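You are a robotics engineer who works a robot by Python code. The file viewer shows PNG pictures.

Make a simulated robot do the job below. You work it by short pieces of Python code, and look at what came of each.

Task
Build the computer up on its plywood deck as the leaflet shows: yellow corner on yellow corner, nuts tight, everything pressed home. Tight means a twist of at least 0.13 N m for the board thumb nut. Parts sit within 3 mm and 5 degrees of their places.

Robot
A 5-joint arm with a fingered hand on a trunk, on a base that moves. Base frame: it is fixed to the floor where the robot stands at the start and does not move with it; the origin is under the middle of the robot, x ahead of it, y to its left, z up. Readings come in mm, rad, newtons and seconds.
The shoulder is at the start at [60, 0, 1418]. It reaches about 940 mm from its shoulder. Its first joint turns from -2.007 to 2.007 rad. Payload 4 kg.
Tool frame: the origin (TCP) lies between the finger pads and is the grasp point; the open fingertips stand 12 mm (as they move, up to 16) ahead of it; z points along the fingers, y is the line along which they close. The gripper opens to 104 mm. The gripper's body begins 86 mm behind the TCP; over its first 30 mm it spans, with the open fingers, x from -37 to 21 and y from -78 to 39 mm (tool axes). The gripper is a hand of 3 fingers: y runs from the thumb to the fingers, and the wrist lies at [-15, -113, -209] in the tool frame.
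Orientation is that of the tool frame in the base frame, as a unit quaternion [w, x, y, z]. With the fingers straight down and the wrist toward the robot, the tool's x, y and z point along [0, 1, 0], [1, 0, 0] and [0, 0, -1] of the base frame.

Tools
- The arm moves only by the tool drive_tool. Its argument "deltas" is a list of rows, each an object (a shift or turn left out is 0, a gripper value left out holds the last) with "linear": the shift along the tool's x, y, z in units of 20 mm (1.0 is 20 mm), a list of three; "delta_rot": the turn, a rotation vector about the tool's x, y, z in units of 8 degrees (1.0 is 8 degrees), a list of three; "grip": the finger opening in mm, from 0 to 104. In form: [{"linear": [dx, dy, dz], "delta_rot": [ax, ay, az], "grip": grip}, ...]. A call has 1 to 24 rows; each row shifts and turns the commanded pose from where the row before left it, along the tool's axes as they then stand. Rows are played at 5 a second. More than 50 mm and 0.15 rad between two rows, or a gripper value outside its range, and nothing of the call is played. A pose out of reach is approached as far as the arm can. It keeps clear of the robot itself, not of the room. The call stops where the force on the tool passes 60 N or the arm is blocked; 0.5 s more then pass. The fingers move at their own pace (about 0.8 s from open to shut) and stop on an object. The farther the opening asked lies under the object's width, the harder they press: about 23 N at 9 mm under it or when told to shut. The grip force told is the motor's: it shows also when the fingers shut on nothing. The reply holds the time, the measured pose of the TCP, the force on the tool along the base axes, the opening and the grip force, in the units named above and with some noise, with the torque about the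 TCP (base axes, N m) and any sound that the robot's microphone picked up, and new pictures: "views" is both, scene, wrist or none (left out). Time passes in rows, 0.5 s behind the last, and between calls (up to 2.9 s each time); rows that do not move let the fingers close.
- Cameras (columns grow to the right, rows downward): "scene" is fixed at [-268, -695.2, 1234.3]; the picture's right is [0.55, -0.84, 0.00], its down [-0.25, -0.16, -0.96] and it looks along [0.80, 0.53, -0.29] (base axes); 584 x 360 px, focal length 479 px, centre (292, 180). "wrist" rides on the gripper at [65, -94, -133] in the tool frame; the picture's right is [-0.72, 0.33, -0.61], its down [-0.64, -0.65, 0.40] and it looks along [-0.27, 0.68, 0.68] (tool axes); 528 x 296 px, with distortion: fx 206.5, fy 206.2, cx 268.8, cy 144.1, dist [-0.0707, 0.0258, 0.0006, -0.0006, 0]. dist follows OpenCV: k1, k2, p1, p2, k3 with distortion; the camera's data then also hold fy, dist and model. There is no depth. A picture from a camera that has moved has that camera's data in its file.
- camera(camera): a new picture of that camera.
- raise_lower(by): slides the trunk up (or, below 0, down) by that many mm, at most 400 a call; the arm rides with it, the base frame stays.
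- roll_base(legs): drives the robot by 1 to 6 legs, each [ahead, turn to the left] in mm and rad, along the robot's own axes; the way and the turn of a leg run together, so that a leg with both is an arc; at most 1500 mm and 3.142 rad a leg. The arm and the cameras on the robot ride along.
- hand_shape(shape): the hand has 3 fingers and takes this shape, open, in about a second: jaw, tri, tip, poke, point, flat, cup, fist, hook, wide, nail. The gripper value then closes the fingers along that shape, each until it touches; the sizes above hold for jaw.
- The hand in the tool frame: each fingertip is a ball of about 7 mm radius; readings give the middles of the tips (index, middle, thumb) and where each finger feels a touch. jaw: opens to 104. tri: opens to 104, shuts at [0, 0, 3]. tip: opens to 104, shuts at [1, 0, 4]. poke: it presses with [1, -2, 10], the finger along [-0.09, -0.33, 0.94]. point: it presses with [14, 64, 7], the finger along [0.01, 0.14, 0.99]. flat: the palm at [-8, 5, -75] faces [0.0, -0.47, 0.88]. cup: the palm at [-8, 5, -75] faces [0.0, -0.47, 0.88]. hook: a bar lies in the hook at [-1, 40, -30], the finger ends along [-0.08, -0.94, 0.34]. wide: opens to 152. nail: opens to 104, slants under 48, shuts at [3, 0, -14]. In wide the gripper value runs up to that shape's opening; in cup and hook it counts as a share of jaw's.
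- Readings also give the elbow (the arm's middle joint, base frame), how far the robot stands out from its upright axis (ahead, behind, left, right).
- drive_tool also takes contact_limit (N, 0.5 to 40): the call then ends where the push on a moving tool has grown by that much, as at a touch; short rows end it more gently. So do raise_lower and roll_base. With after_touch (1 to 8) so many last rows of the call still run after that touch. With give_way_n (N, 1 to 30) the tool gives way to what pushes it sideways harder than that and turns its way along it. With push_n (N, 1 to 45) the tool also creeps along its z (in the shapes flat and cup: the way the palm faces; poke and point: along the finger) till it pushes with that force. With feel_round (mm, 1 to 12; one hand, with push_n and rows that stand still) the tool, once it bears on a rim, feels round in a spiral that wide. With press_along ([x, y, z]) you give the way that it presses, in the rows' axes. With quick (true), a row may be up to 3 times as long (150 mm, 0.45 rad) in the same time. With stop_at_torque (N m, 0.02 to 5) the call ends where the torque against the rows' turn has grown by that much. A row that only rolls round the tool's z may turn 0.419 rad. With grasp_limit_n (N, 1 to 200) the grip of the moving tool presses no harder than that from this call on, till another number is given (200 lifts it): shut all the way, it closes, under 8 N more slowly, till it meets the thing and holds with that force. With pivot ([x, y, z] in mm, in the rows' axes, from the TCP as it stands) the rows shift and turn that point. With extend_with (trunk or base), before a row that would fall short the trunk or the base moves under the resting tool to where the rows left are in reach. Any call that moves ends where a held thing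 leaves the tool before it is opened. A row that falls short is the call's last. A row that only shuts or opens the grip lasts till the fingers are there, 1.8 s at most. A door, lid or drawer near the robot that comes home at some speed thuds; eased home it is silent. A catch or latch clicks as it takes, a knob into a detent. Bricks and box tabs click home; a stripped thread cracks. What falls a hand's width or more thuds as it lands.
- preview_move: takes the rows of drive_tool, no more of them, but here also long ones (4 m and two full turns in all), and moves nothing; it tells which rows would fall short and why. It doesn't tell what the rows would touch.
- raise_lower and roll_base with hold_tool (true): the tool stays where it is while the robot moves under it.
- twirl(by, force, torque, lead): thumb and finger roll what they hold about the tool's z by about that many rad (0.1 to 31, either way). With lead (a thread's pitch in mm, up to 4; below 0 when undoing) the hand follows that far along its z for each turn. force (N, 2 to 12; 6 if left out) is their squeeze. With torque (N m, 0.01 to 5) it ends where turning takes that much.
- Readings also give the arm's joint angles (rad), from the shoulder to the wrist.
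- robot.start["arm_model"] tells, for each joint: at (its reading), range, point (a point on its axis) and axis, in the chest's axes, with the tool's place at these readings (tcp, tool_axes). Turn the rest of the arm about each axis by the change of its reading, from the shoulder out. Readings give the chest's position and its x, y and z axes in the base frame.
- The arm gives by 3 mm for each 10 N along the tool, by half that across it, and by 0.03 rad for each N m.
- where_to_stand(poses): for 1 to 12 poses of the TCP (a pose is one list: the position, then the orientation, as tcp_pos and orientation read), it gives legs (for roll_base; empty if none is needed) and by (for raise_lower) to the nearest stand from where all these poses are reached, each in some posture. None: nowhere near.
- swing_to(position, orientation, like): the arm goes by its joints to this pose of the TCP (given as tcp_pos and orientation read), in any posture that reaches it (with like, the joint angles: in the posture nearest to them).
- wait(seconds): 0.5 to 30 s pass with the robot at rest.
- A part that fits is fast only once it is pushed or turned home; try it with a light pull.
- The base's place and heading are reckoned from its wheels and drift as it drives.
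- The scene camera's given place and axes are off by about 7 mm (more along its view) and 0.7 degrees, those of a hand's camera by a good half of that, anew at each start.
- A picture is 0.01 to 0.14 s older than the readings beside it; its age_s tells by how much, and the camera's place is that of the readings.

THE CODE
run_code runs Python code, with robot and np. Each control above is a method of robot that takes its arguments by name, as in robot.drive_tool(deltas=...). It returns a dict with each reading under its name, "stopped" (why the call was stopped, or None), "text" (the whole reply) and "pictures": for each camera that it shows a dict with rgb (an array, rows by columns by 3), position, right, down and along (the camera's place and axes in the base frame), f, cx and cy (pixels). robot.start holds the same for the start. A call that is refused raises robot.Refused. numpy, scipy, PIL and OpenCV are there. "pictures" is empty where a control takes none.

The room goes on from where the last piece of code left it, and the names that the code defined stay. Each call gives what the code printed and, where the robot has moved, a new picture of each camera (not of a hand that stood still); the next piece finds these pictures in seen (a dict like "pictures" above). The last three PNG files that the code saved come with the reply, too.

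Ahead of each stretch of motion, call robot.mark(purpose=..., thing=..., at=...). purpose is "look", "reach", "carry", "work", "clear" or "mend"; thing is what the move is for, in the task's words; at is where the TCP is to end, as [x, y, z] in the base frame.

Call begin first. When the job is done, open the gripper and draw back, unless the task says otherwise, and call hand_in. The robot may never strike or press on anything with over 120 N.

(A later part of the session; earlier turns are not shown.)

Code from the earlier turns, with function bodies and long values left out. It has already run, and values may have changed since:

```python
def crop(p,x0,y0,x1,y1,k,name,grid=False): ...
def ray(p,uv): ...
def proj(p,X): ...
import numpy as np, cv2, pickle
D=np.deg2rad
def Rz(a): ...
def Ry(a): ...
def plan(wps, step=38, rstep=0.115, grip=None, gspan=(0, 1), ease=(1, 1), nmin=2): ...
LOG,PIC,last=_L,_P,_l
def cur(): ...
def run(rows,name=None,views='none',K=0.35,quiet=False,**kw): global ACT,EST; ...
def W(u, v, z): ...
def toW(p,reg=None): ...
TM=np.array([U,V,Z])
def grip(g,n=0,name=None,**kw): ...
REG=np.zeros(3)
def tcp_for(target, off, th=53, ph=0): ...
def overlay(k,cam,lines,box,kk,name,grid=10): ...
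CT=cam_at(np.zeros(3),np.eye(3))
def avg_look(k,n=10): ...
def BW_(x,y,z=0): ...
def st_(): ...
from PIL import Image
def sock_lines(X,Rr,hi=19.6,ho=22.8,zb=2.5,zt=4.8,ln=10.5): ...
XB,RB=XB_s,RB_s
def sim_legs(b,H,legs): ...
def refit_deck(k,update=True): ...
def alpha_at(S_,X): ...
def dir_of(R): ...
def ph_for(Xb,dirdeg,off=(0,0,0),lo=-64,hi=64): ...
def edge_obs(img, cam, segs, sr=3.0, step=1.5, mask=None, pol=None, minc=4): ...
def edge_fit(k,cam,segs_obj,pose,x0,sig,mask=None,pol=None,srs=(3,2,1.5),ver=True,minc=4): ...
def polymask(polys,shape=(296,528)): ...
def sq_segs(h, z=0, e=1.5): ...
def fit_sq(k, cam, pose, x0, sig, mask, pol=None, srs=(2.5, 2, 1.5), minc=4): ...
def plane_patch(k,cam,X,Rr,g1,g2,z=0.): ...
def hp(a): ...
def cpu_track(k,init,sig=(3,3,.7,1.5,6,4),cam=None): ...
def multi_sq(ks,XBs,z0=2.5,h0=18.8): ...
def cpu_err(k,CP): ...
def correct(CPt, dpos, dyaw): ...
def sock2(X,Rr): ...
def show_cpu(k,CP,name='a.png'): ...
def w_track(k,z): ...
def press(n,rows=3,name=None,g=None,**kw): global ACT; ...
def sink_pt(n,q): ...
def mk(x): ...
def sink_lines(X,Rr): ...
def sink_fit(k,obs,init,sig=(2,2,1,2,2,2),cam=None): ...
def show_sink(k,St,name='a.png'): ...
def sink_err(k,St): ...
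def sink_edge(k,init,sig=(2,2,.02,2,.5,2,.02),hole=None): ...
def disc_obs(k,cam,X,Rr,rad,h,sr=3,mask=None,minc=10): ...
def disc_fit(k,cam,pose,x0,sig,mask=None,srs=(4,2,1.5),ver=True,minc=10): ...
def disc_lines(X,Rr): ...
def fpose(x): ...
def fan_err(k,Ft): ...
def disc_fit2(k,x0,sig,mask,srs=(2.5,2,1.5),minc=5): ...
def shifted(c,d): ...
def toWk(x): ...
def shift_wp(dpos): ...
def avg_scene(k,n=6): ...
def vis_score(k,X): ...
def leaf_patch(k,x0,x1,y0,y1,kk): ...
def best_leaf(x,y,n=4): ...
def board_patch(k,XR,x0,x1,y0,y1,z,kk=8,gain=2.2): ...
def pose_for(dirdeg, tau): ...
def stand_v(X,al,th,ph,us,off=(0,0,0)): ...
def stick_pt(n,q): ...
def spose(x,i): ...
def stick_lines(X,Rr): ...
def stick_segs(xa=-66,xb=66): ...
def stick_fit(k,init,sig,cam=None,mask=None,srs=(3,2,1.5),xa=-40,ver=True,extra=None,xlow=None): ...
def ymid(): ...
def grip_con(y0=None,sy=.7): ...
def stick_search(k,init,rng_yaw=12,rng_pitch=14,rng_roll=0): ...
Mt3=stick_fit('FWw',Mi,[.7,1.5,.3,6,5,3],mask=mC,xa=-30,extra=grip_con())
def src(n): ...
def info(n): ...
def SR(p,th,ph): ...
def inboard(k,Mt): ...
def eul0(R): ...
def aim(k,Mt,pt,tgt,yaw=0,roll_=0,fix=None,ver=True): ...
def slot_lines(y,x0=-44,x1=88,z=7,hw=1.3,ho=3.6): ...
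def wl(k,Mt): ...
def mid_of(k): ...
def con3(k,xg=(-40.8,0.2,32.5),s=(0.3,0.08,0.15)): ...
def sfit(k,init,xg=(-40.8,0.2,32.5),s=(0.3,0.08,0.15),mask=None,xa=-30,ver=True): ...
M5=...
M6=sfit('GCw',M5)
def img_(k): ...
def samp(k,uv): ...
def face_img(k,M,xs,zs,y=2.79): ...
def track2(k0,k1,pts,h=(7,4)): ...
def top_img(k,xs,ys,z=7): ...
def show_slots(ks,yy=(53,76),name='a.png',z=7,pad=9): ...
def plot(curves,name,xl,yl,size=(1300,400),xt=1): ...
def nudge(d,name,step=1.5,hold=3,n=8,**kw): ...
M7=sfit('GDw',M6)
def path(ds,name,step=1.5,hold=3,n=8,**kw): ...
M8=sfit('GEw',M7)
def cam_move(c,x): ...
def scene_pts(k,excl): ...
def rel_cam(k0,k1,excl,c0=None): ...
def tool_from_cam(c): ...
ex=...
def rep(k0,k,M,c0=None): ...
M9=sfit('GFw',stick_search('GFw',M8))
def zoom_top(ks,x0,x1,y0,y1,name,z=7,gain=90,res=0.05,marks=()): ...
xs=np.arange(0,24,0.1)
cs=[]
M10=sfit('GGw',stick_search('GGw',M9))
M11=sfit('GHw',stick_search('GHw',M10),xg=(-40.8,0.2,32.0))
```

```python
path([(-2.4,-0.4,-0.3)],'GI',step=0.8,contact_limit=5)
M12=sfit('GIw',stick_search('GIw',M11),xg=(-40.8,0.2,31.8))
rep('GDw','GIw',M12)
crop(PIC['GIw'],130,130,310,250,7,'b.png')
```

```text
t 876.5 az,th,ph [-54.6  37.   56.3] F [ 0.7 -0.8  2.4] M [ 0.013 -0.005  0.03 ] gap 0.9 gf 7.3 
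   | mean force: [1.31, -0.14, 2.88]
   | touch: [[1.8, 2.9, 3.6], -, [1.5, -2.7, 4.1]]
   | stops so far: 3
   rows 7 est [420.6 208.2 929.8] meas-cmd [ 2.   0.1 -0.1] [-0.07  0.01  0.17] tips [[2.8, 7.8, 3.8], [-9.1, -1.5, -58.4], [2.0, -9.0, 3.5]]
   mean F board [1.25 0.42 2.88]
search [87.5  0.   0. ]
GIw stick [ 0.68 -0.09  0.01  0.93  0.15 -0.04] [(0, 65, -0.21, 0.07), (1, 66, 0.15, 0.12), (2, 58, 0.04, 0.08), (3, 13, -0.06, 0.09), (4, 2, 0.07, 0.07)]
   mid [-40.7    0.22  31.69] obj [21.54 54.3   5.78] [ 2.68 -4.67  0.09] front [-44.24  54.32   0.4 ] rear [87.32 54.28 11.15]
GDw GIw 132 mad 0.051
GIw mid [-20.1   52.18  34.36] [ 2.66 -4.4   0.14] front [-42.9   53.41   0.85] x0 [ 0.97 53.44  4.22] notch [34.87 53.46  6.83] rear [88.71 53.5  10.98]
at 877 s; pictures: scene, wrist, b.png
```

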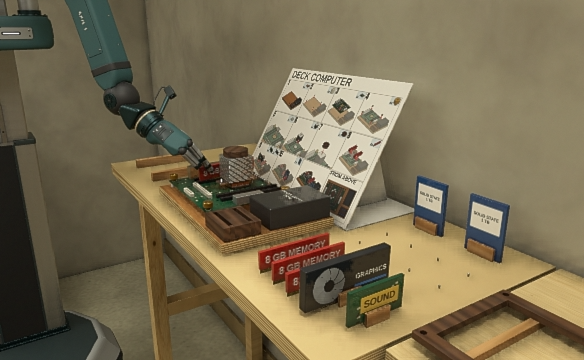

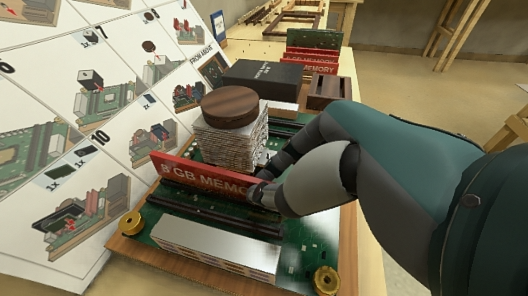

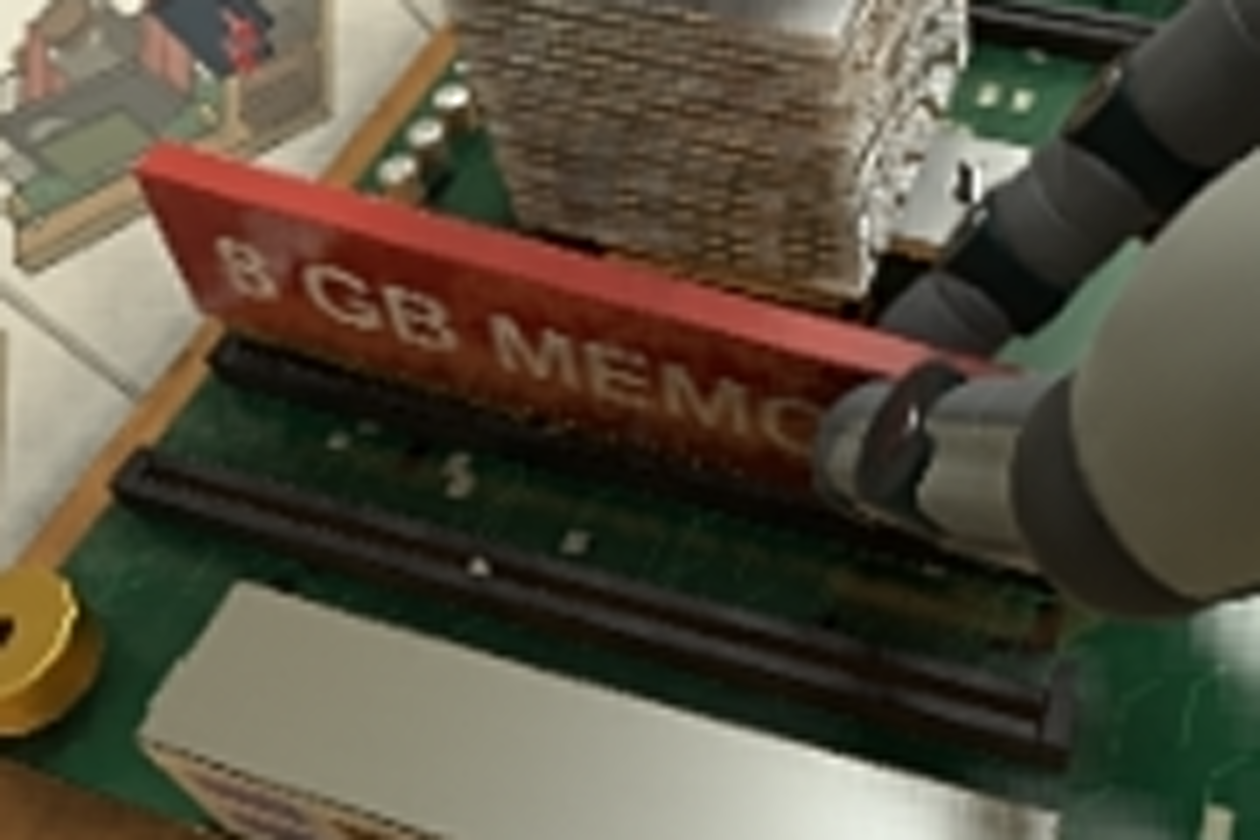

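```python
path([(0,0.3,2.6),(-1.0,0,0.2)],'GJ',step=1.3,contact_limit=5)
M13=sfit('GJw',stick_search('GJw',M12),xg=(-40.8,0.2,31.8))
rep('GDw','GJw',M13)
crop(PIC['GJw'],130,130,310,250,7,'b.png')
```

```text
t 878.1 az,th,ph [-54.6  37.1  56.2] F [ 3.6  0.4 -0.1] M [0.009 0.004 0.03 ] gap 0.9 gf 8.0 
   | mean force: [3.05, -0.88, -0.37]
   | touch: [[2.3, 3.4, 3.9], -, [0.3, -3.5, 4.3]]
   | stops so far: 3
   rows 7 est [420.2 208.3 931.8] meas-cmd [ 1.8 -0.7 -2.3] [-0.07  0.21  0.19] tips [[2.8, 7.8, 3.8], [-9.1, -1.5, -58.4], [0.6, -8.7, 2.4]]
   mean F board [ 3.14  0.49 -0.37]
search [90.  0.  0.]
GJw stick [-0.86  0.02 -0.26 -0.74 -0.56  0.71] [(0, 65, -0.17, 0.08), (1, 67, 0.19, 0.11), (2, 57, 0.05, 0.1), (3, 13, -0.04, 0.08), (4, 2, 0.19, 0.05)]
   mid [-40.73   0.11  31.97] obj [20.63 54.45  7.91] [ 1.93 -5.27  0.68] front [-45.09  53.77   1.84] rear [86.34 55.13 13.98]
GDw GJw 131 mad 0.049
GJw mid [-21.47  52.45  34.86] [ 1.98 -4.89  0.8 ] front [-43.93  53.15   0.87] x0 [-0.1  53.7   4.63] notch [33.78 54.12  7.53] rear [87.57 54.8  12.15]
at 878 s; pictures: scene, wrist, b.png
```

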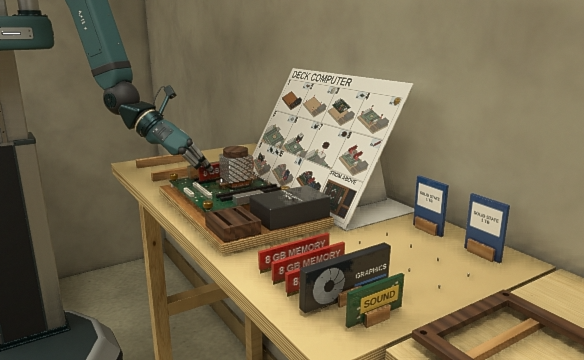

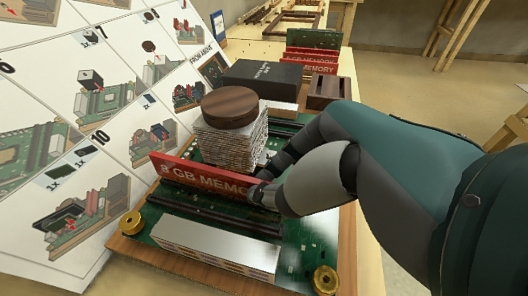

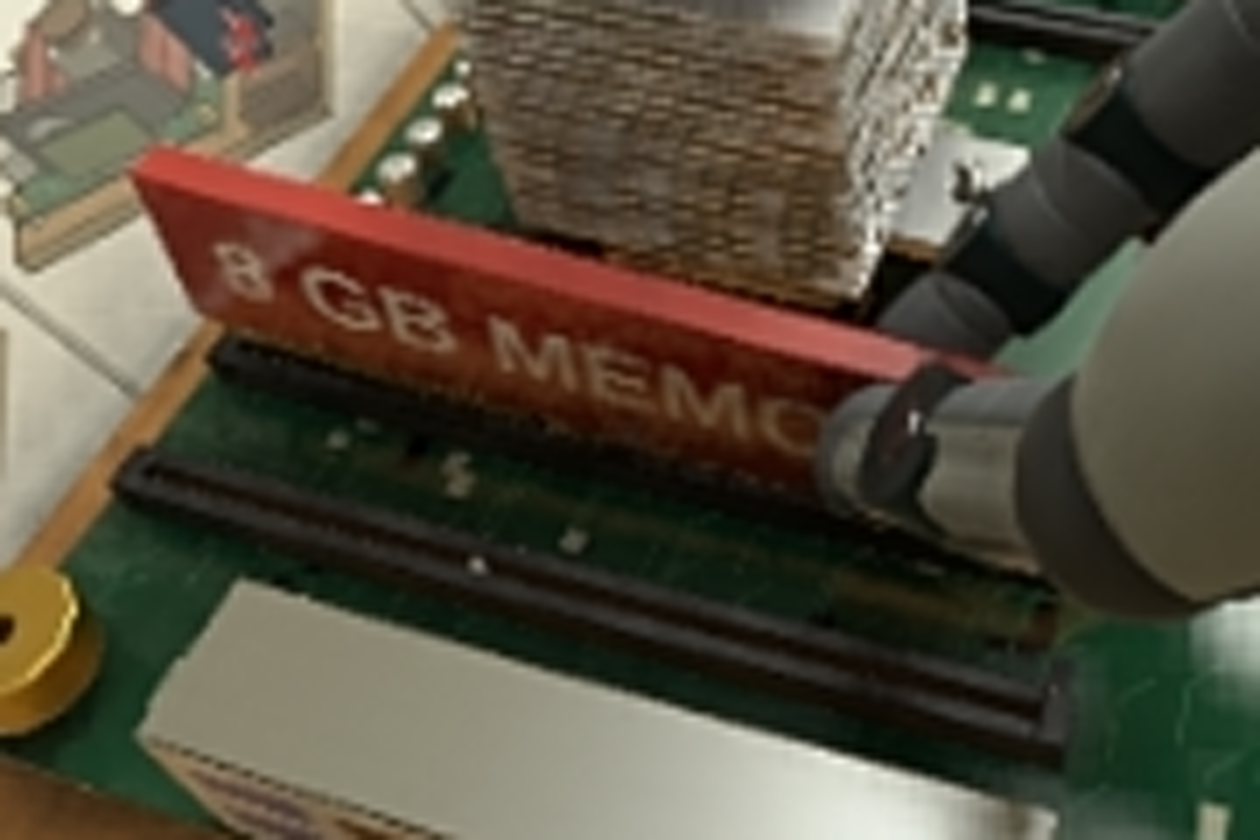

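```python
path([(0.8,-0.1,-2.6),(1.2,0,-1.4)],'GK',step=1.0,contact_limit=7)
M14=sfit('GKw',stick_search('GKw',M13),xg=(-40.8,0.2,31.8))
rep('GDw','GKw',M14)
crop(PIC['GKw'],130,130,310,250,7,'b.png')
```

```text
t 880.0 az,th,ph [-54.6  36.9  56.2] F [0.  0.8 5.2] M [-0.007 -0.035  0.   ] gap 0.9 gf 7.5 
   | mean force: [0.28, 0.64, 5.26]
   | touch: [[1.2, 3.2, 4.6], -, [1.4, -2.9, 3.6]]
   | stops so far: 3
   rows 8 est [422.  208.1 928.5] meas-cmd [-0.6 -0.   2.1] [-0.2  -0.01  0.12] tips [[2.8, 7.8, 3.8], [-9.1, -1.5, -58.4], [0.5, -7.7, 3.6]]
   mean F board [-0.02  0.7   5.26]
search [88.4 -1.   0. ]
GKw stick [ 0.28 -0.62 -0.31  1.28  0.08  1.01] [(0, 65, -0.2, 0.08), (1, 66, 0.16, 0.12), (2, 57, 0.04, 0.09), (3, 13, -0.04, 0.08), (4, 2, 0.13, 0.06)]
   mid [-40.73   0.19  31.77] obj [22.7  54.52  4.37] [ 3.22 -5.24  0.85] front [-43.02  53.71  -1.68] rear [88.42 55.33 10.43]
GDw GKw 131 mad 0.05
GKw mid [-20.72  51.49  33.74] [ 3.15 -4.95  0.84] front [-43.17  52.75  -0.07] x0 [ 0.66 53.29  3.74] notch [34.53 53.71  6.69] rear [88.32 54.36 11.36]
at 880 s; pictures: scene, wrist, b.png
```

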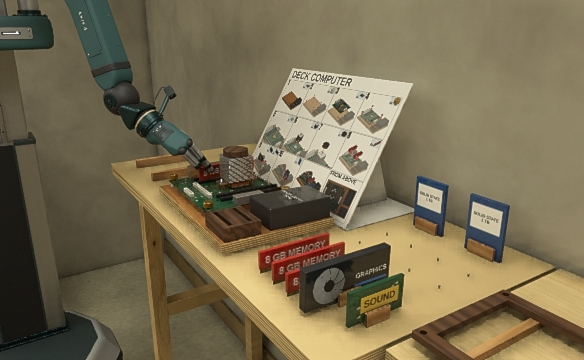

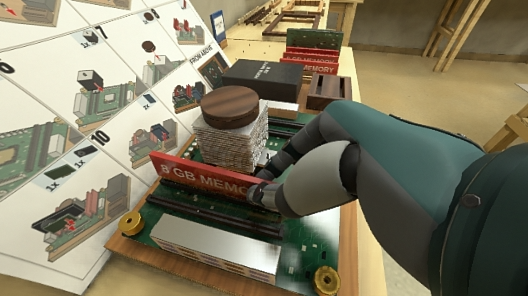

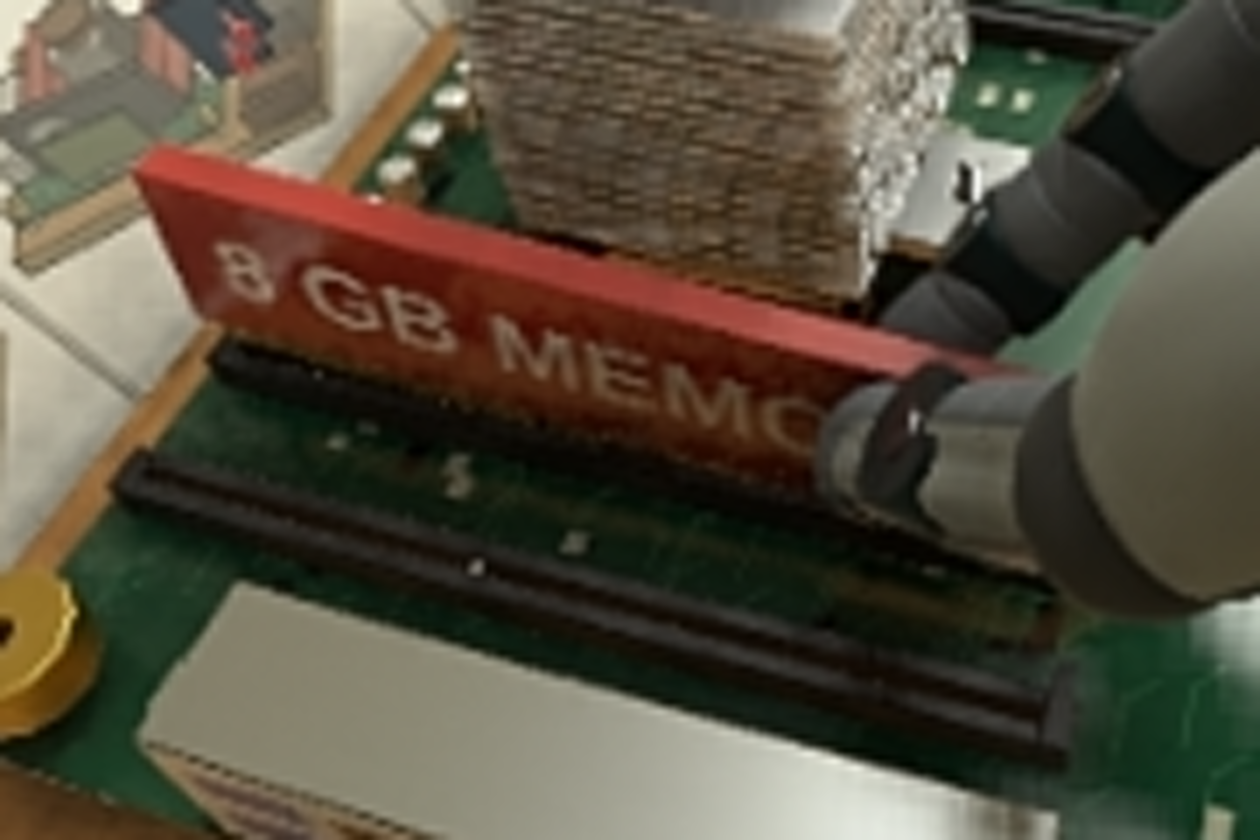

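```python
robot.mark(purpose='clear',thing='memory stick',at=[float(x) for x in cur()[0]])
grip(14,0,'GL')
avg_look('GLw',10)
c=rel_cam('GDw','GLw',ex)
P,R=tool_from_cam(c); print('tcp',RB.T@(P-XB))
def b2t(c,X,Rs):
    P,R=tool_from_cam(c); return R.T@(XB+RB@np.array(X,float)-P),R.T@RB@Rs
def t2b(c,M):
    P,R=tool_from_cam(c); return RB.T@(P+R@M[0]-XB),RB.T@R@M[1]
Mi=b2t(c,(22.7,53.4,5.8),Ry(D(-4.6)))
overlay('GLw',CT,stick_lines(*Mi),(130,130,310,250),7,'a.png',grid=0)
crop(PIC['GLw'],130,130,310,250,7,'b.png')
```

```text
t 882.1 az,th,ph [-54.6  37.   56.3] F [0.6 0.2 0.2] M [-0.003  0.032  0.01 ] gap 11.5 gf 0.1 
   | mean force: [-0.13, 0.03, 0.6]
   | stops so far: 3
   rows 1 est [422.  208.2 929. ] meas-cmd [-0.1  0.2  1.4] [-0.02  0.08  0.13] tips [[0.6, 14.3, 4.0], [-9.5, -4.0, -48.1], [-0.5, -15.6, 3.0]]
GDw GLw 132 mad 0.054
tcp [-24.084  52.267  35.856]
at 882 s; pictures: scene, wrist, a.png, b.png
```

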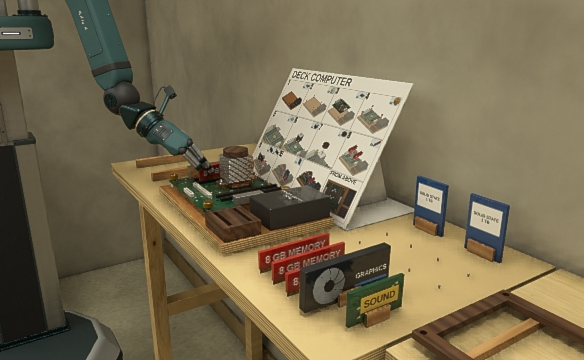

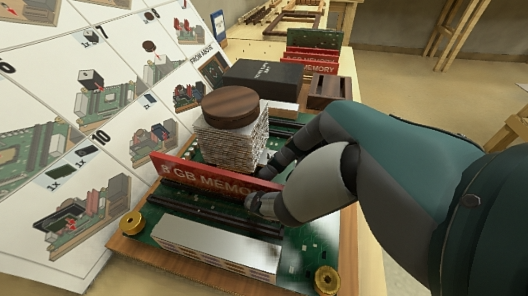

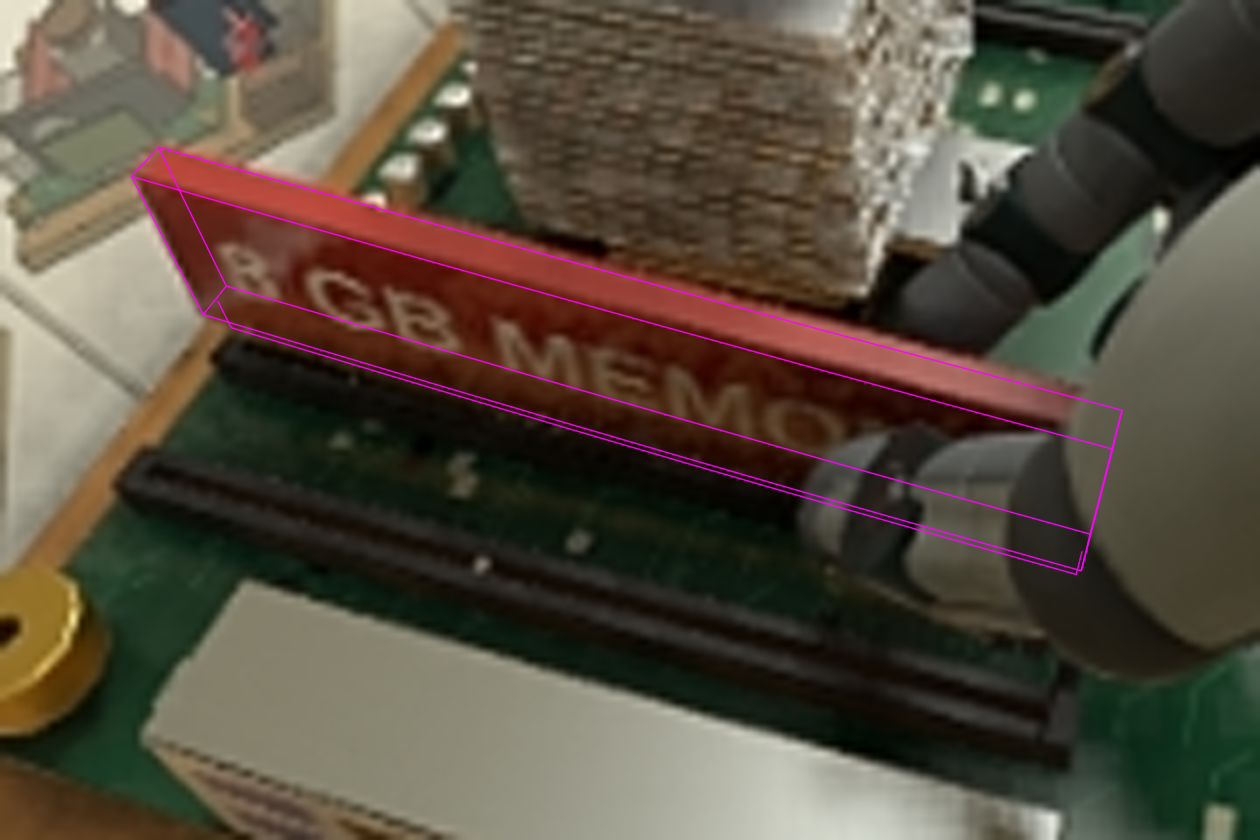

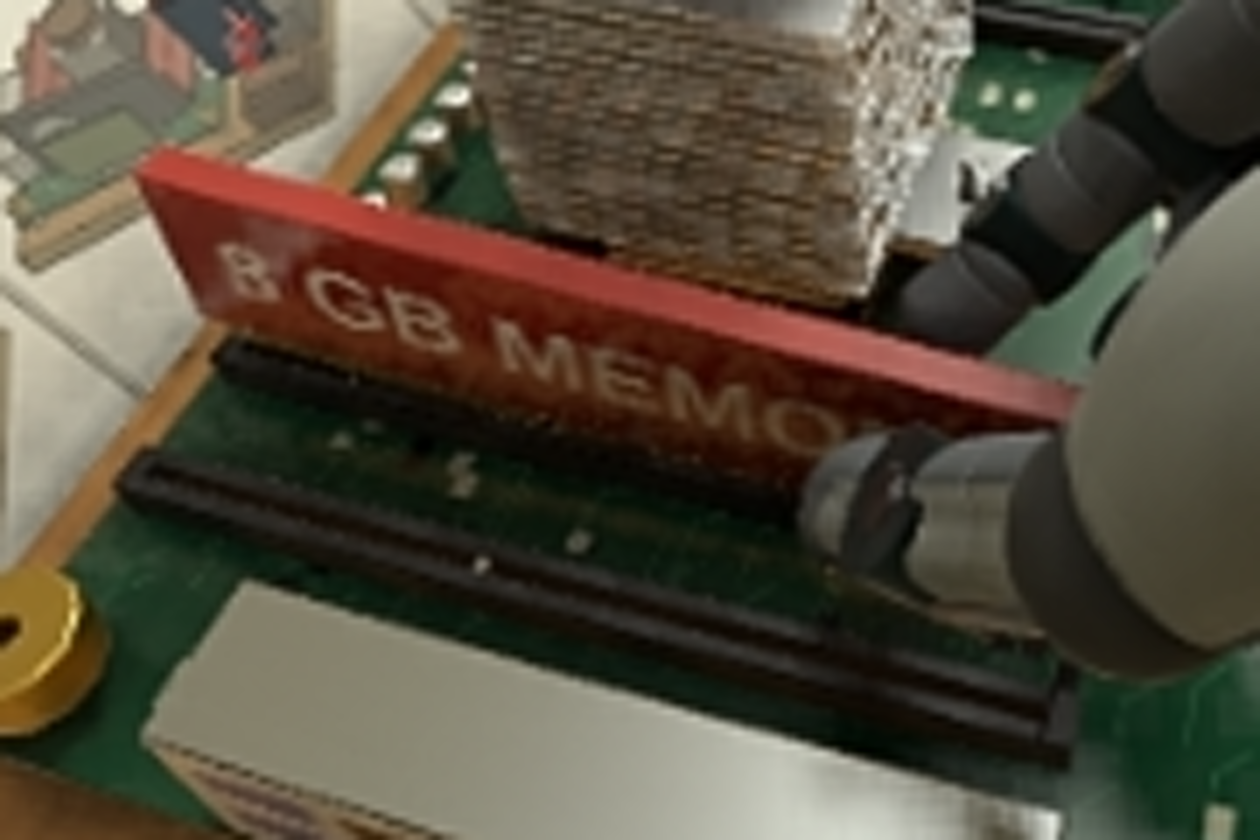

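```python
def on_x(uv,x):
    o=CT['position']; d=ray(CT,np.array(uv,float)); d=d[1] if isinstance(d,tuple) else d
    return o+d*(x-o[0])/d[0]
for uv in [(262,176),(269.3,168.6),(290,148.6),(322,120),(340,112)]: print('index',uv,on_x(uv,3).round(1),on_x(uv,7).round(1))
for uv in [(255,194),(262,195),(283,197),(320,180),(350,168)]: print('thumb',uv,on_x(uv,1).round(1),on_x(uv,-5).round(1))
crop(PIC['GKw'],230,85,400,235,7,'a.png',grid=True)
crop(PIC['GKs'],130,90,270,200,8,'b.png',grid=True)
print(proj(CT,np.array([[2.8,7.8,3.8],[0.5,-7.7,3.6],[-9.1,-1.5,-58.4]])))
```

```text
index (262, 176) [ 3. 10.  5.] [ 7.   3.4 -3.9]
index (269.3, 168.6) [ 3.  16.  -2.4] [  7.    9.  -10.9]
index (290, 148.6) [  3.   30.9 -23.7] [  7.   22.9 -30.8]
index (322, 120) [  3.   48.3 -55.9] [  7.   39.2 -61. ]
index (340, 112) [  3.   43.7 -74.3] [  7.   34.9 -78.2]
thumb (255, 194) [ 1.  -8.2  6.4] [-5.  -0.2 19.5]
thumb (262, 195) [  1.  -12.8  -6.4] [-5.  -5.2  5.5]
thumb (283, 197) [  1.  -22.6 -35.9] [ -5.  -16.  -26.7]
thumb (320, 180) [  1.  -19.  -66.5] [ -5.  -12.  -60.1]
thumb (350, 168) [  1.  -18.1 -86.2] [ -5.  -11.  -81.5]
[[262.053 177.642]
 [257.561 193.096]
 [324.603 172.421]]
at 882 s; pictures: a.png, b.png
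```

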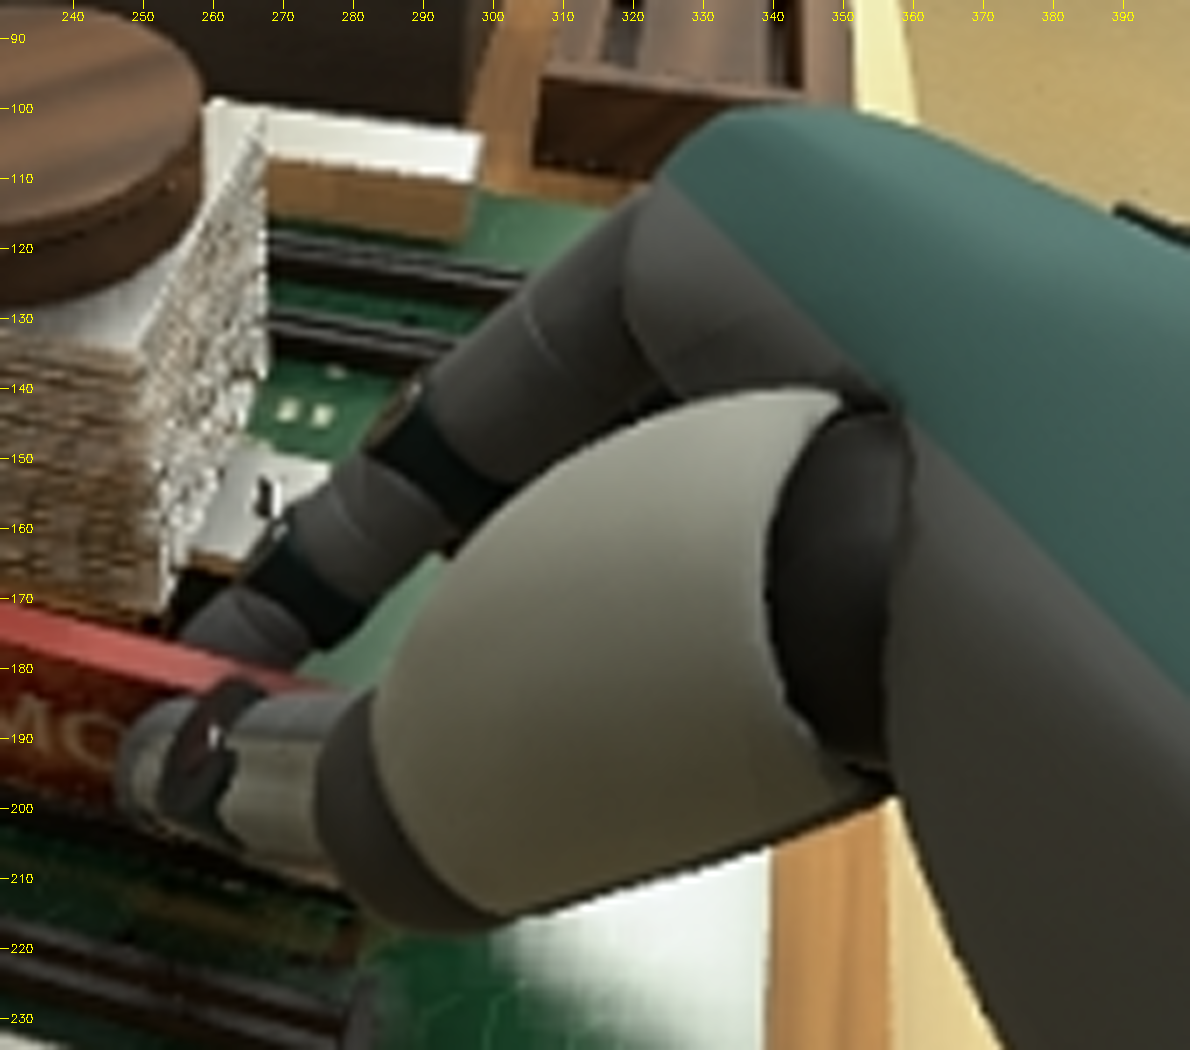

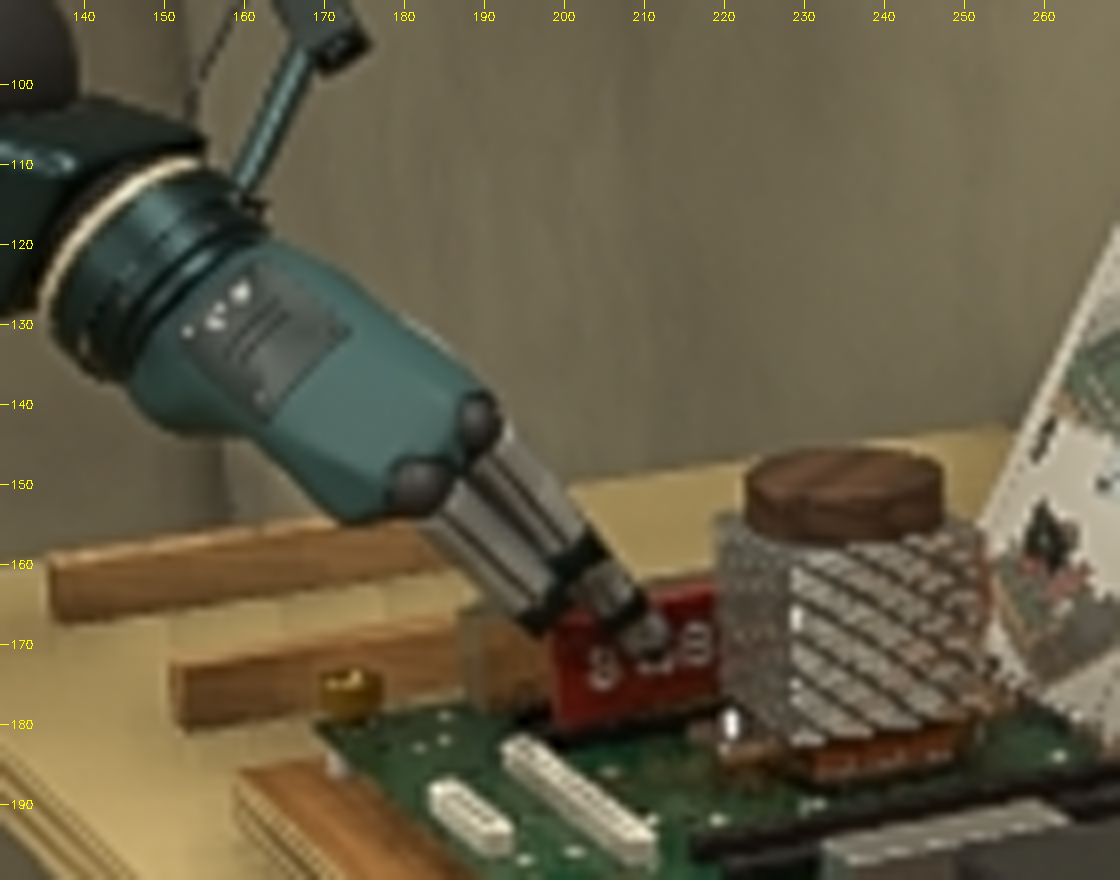

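```python
def caps_tip(g=0):
    o=g/2
    return [((2.8,7.5+o,3.8),(5,12.5+o,-7),7.5),((5,12.5+o,-7),(6,25+0.8*o,-29),8.5),((6,25+0.8*o,-29),(8,37,-68),9.5),
      ((-10,37,-68),(-10,21+o,-28),9.5),((-10,21+o,-28),(-10,0,-42),8.5),
      ((1,-8-o,3),(1,-13-o,-7),7.5),((1,-13-o,-7),(0,-22-0.7*o,-35),10),((0,-22-0.7*o,-40),(-2,-24-0.2*o,-80),18),
      ((-18,28,-72),(12,28,-72),13),((-22,20,-95),(-22,-60,-110),16),((6,20,-95),(6,-60,-110),16)]
def d_box(P,b):
    lo=np.array(b[0::2]);hi=np.array(b[1::2]); q=np.maximum(lo-P,P-hi)
    return np.linalg.norm(np.maximum(q,0),axis=1)+np.minimum(q.max(1),0)
def d_cyl(P,c,r,z0,z1):
    q=np.c_[np.linalg.norm(P[:,:2]-c,axis=1)-r,np.maximum(z0-P[:,2],P[:,2]-z1)]
    return np.linalg.norm(np.maximum(q,0),axis=1)+np.minimum(q.max(1),0)
OBST={'sink':lambda P:d_box(P,(-5.5,49.5,-27.5,27.5,0,68)),'fan':lambda P:d_cyl(P,np.array([22,0]),26,68,82.5),'port':lambda P:d_box(P,(-50,50,93,113,0,27.5))}
def clearance(Pb,Rb,caps,obst=None):
    out={}
    for n,f in (obst or OBST).items():
        best=(1e9,None)
        for i,(a,b,r) in enumerate(caps):
            P=Pb+np.linspace(a,b,12)@Rb.T; d=f(P).min()-r
            if d<best[0]: best=(round(float(d),1),i)
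        out[n]=best
    return out
def wp_board(wp):
    p,th,ph=wp; Rn=SR(p,th,ph); Q=RB.T@Rz(REG[2])@TM if False else None
    Pw=toW(p); ex_=np.array([toW(p+e)-Pw for e in np.eye(3)]).T
    return RB.T@(Pw-XB),RB.T@ex_@Rn
def wp_at(Xb,off,th,ph):
    return (tcp_for(W(*BW_(*Xb)),off,th,ph),th,ph)
for th,ph in ((37,56.3),(27,56.3),(27,50),(20,50),(27,40),(20,35)):
    for x in (-5,5,15,25):
        wp=wp_at((x,53.3,43),(1.5,0,9),th,ph); Pb,Rb=wp_board(wp)
        print(th,ph,x,Pb.round(0),'z',Rb[:,2].round(2),'y',Rb[:,1].round(2),clearance(Pb,Rb,caps_tip()))
```

```text
37 56.3 -5 [-12.  54.  49.] z [ 0.66 -0.03 -0.75] y [-0.06 -1.   -0.01] {'sink': (7.4, 1), 'fan': (21.1, 1), 'port': (27.7, 6)}
37 56.3 5 [-2. 54. 49.] z [ 0.66 -0.03 -0.75] y [-0.05 -1.   -0.01] {'sink': (0.8, 1), 'fan': (13.7, 1), 'port': (27.8, 6)}
37 56.3 15 [ 8. 54. 49.] z [ 0.66 -0.02 -0.75] y [-0.04 -1.   -0.01] {'sink': (-3.8, 1), 'fan': (6.1, 2), 'port': (27.9, 6)}
37 56.3 25 [18. 53. 49.] z [ 0.66 -0.01 -0.75] y [-0.03 -1.   -0.01] {'sink': (-3.9, 1), 'fan': (-0.8, 2), 'port': (28.0, 6)}
27 56.3 -5 [-13.  54.  48.] z [ 0.74 -0.13 -0.66] y [-0.07 -0.99  0.12] {'sink': (10.0, 1), 'fan': (24.2, 1), 'port': (24.5, 6)}
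27 56.3 5 [-3. 54. 48.] z [ 0.74 -0.12 -0.66] y [-0.06 -0.99  0.12] {'sink': (4.8, 1), 'fan': (17.5, 1), 'port': (24.6, 6)}
27 56.3 15 [ 7. 54. 48.] z [ 0.74 -0.11 -0.66] y [-0.05 -0.99  0.12] {'sink': (0.1, 1), 'fan': (11.2, 1), 'port': (24.7, 6)}
27 56.3 25 [17. 54. 48.] z [ 0.74 -0.11 -0.66] y [-0.03 -0.99  0.12] {'sink': (-1.1, 2), 'fan': (4.7, 2), 'port': (24.8, 6)}
27 50 -5 [-12.  54.  48.] z [ 0.69 -0.14 -0.71] y [-0.01 -0.98  0.18] {'sink': (9.5, 1), 'fan': (22.8, 1), 'port': (24.6, 6)}
27 50 5 [-2. 54. 48.] z [ 0.7  -0.13 -0.71] y [ 0.01 -0.98  0.18] {'sink': (4.0, 1), 'fan': (16.2, 1), 'port': (24.7, 6)}
27 50 15 [ 8. 54. 48.] z [ 0.7  -0.12 -0.71] y [ 0.02 -0.98  0.18] {'sink': (1.6, 1), 'fan': (9.7, 2), 'port': (24.8, 6)}
27 50 25 [18. 54. 48.] z [ 0.7  -0.11 -0.71] y [ 0.03 -0.98  0.18] {'sink': (-1.3, 3), 'fan': (3.5, 2), 'port': (24.9, 6)}
20 50 -5 [-13.  55.  48.] z [ 0.74 -0.2  -0.64] y [-0.02 -0.96  0.28] {'sink': (11.5, 1), 'fan': (25.0, 1), 'port': (22.4, 6)}
20 50 5 [-3. 55. 48.] z [ 0.75 -0.19 -0.64] y [-0.01 -0.96  0.28] {'sink': (7.0, 1), 'fan': (18.8, 1), 'port': (22.6, 6)}
20 50 15 [ 7. 55. 48.] z [ 0.75 -0.18 -0.64] y [-0.   -0.96  0.28] {'sink': (4.1, 1), 'fan': (13.3, 1), 'port': (22.7, 6)}
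20 50 25 [17. 55. 48.] z [ 0.75 -0.18 -0.64] y [ 0.01 -0.96  0.28] {'sink': (1.2, 3), 'fan': (7.6, 2), 'port': (22.8, 6)}
27 40 -5 [-12.  54.  49.] z [ 0.62 -0.15 -0.77] y [ 0.1  -0.96  0.27] {'sink': (8.5, 1), 'fan': (21.1, 1), 'port': (24.7, 6)}
27 40 5 [-2. 54. 49.] z [ 0.62 -0.15 -0.77] y [ 0.12 -0.96  0.27] {'sink': (4.7, 1), 'fan': (14.1, 2), 'port': (24.7, 6)}
27 40 15 [ 8. 54. 49.] z [ 0.62 -0.14 -0.77] y [ 0.13 -0.95  0.27] {'sink': (2.5, 3), 'fan': (7.6, 2), 'port': (24.8, 6)}
27 40 25 [18. 54. 49.] z [ 0.62 -0.13 -0.77] y [ 0.14 -0.95  0.27] {'sink': (-1.5, 3), 'fan': (2.8, 2), 'port': (24.9, 6)}
20 35 -5 [-12.  55.  49.] z [ 0.63 -0.24 -0.74] y [ 0.13 -0.9   0.41] {'sink': (11.4, 1), 'fan': (23.3, 1), 'port': (22.6, 6)}
20 35 5 [-2. 55. 49.] z [ 0.64 -0.23 -0.74] y [ 0.14 -0.9   0.41] {'sink': (8.8, 1), 'fan': (17.8, 1), 'port': (22.7, 6)}
20 35 15 [ 8. 55. 49.] z [ 0.64 -0.22 -0.74] y [ 0.16 -0.9   0.41] {'sink': (5.1, 3), 'fan': (12.1, 2), 'port': (22.8, 6)}
20 35 25 [18. 55. 49.] z [ 0.64 -0.22 -0.74] y [ 0.16 -0.9   0.41] {'sink': (2.1, 3), 'fan': (7.7, 2), 'port': (22.9, 6)}
at 882 s; pictures: none, as the robot has not moved
```

```python
robot.mark(purpose='work',thing='memory stick',at=[float(x) for x in W(*BW_(-10,53.3,47))])
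Pb0=RB.T@(tool_from_cam(c)[0]-XB)
w1=shift_wp((4,0.5,12)); w2=shift_wp((-10.5-Pb0[0],53.5-Pb0[1],54.5-Pb0[2]))
rows,_=plan([w1,w2],step=9,rstep=0.06)
rows=list(rows)+[dict(grip=0)]
run(rows,'GM',grasp_limit_n=20)
c=rel_cam('GDw','GMw',ex); print(RB.T@(tool_from_cam(c)[0]-XB))
overlay('GMw',CT,stick_lines(*b2t(c,(22.7,53.4,5.8),Ry(D(-4.6)))),(130,110,330,250),6,'a.png',grid=0)
```

```text
t 884.2 az,th,ph [-53.7  37.1  56.6] F [-0.8  0.6  0. ] M [-0.02 -0.03  0.01] gap 0.0 gf 19.7 
   | stops so far: 3
   rows 6 est [435.6 208.9 947. ] meas-cmd [-0.1 -0.4 -1.7] [ 0.11 -0.   -0.04] tips [[2.7, 2.7, 4.6], [-8.9, -4.5, -49.1], [0.3, -6.3, 2.4]]
GDw GMw 118 mad 0.114
[-10.953  52.684  51.777]
at 884 s; pictures: scene, wrist, a.png
```

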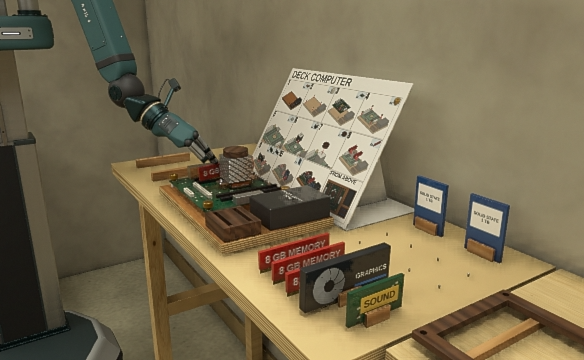

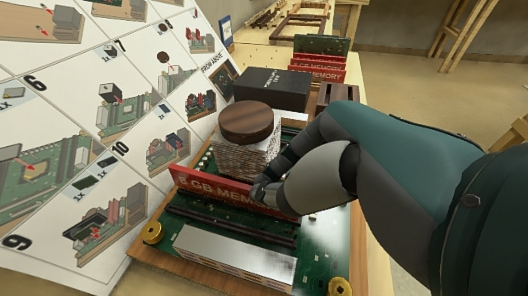

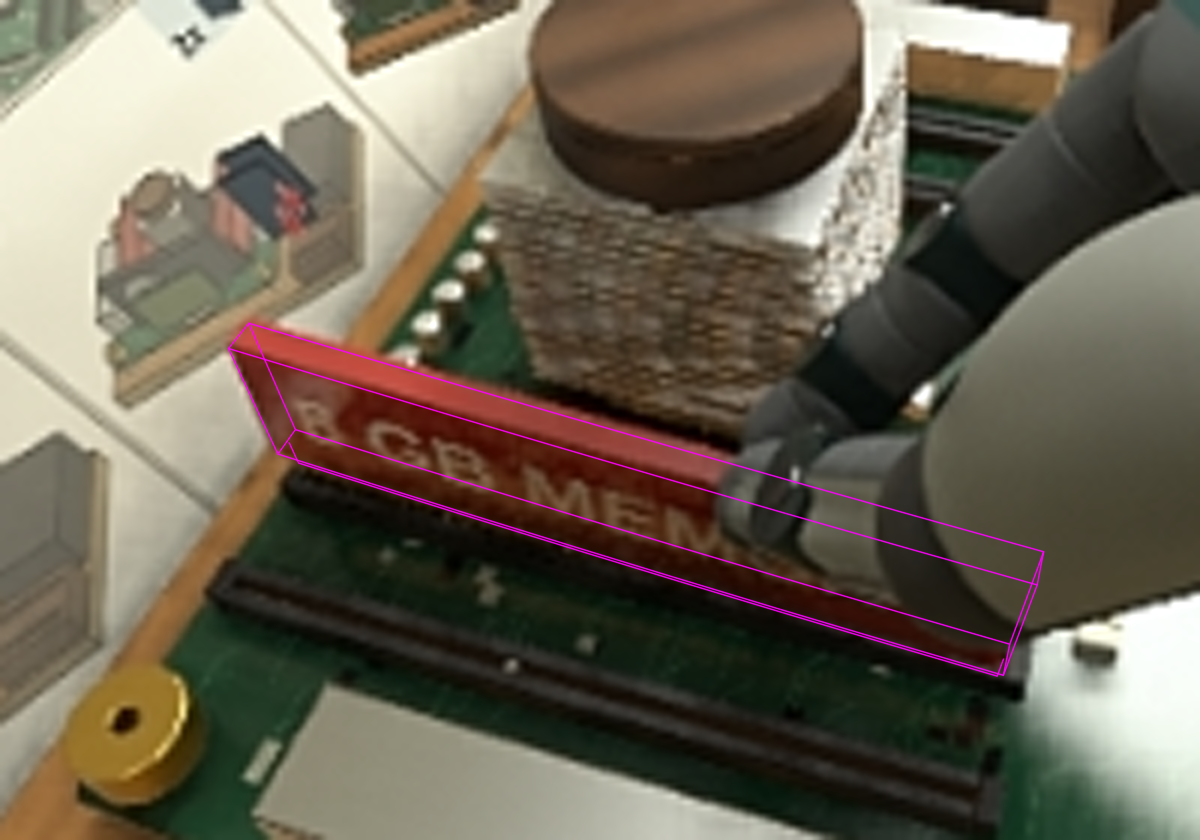

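```python
press(14,rows=8,name='GN')
print(last['text'])
avg_look('GNw',8)
c=rel_cam('GDw','GNw',ex); print(RB.T@(tool_from_cam(c)[0]-XB))
overlay('GNw',CT,stick_lines(*b2t(c,(22.7,53.4,5.8),Ry(D(-4.6))))+stick_lines(*b2t(c,(22,53.3,0.8),np.eye(3))),(130,110,330,250),6,'a.png',grid=0)
crop(PIC['GNw'],130,110,330,250,6,'b.png')
```

```text
t 886.3 az,th,ph [-53.7  36.7  56.6] F [-2.9  0.2 10.5] M [-0.007 -0.035  0.03 ] gap 0.0 gf 9.3 
   | mean force: [-1.15, 0.64, 10.59]
   | stops so far: 3
   tcp [434.1 208.6 939.6] [[3.9, -0.5, 2.7], [-8.9, -4.2, -52.8], [-0.5, -8.6, 3.7]]
time_s: 886.3
tcp_pos: [496.8, 28.3, 940.4]
orientation: [0.085, 0.904, -0.232, 0.349]
force: [-2.6, 1.3, 10.5]
mean force: [-1.15, 0.64, 10.59]
moment: [-0.02, -0.03, 0.03]
finger_gap: 0.0
grip_force: 9.3
shape: tip
fingertips: [[3.9, -0.5, 2.7], [-8.9, -4.2, -52.8], [-0.5, -8.6, 3.7]]
joint angles: [-0.63, 1.309, 0.0, 1.504, 0.0, -0.602, 0.988]
elbow: [387.2, 344.3, 1411.9]
joints allow a turn about the tool's z of: [0.0, 0.0]
trunk travel left (down, up): [-871.0, 119.0]
robot x, y, heading: [327.9, 727.6, -1.971]
stands out: [617.0, 286.0, 441.0, 326.0]
chest position: [331.4, 729.6, 1357.8]
chest axes: [[-0.3897, -0.921, 0.0006], [0.921, -0.3897, 0.0006], [-0.0003, 0.0008, 1.0]]
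stops so far: 3
GDw GNw 125 mad 0.097
[-11.32   52.222  45.174]
at 886 s; pictures: scene, wrist, a.png, b.png
```

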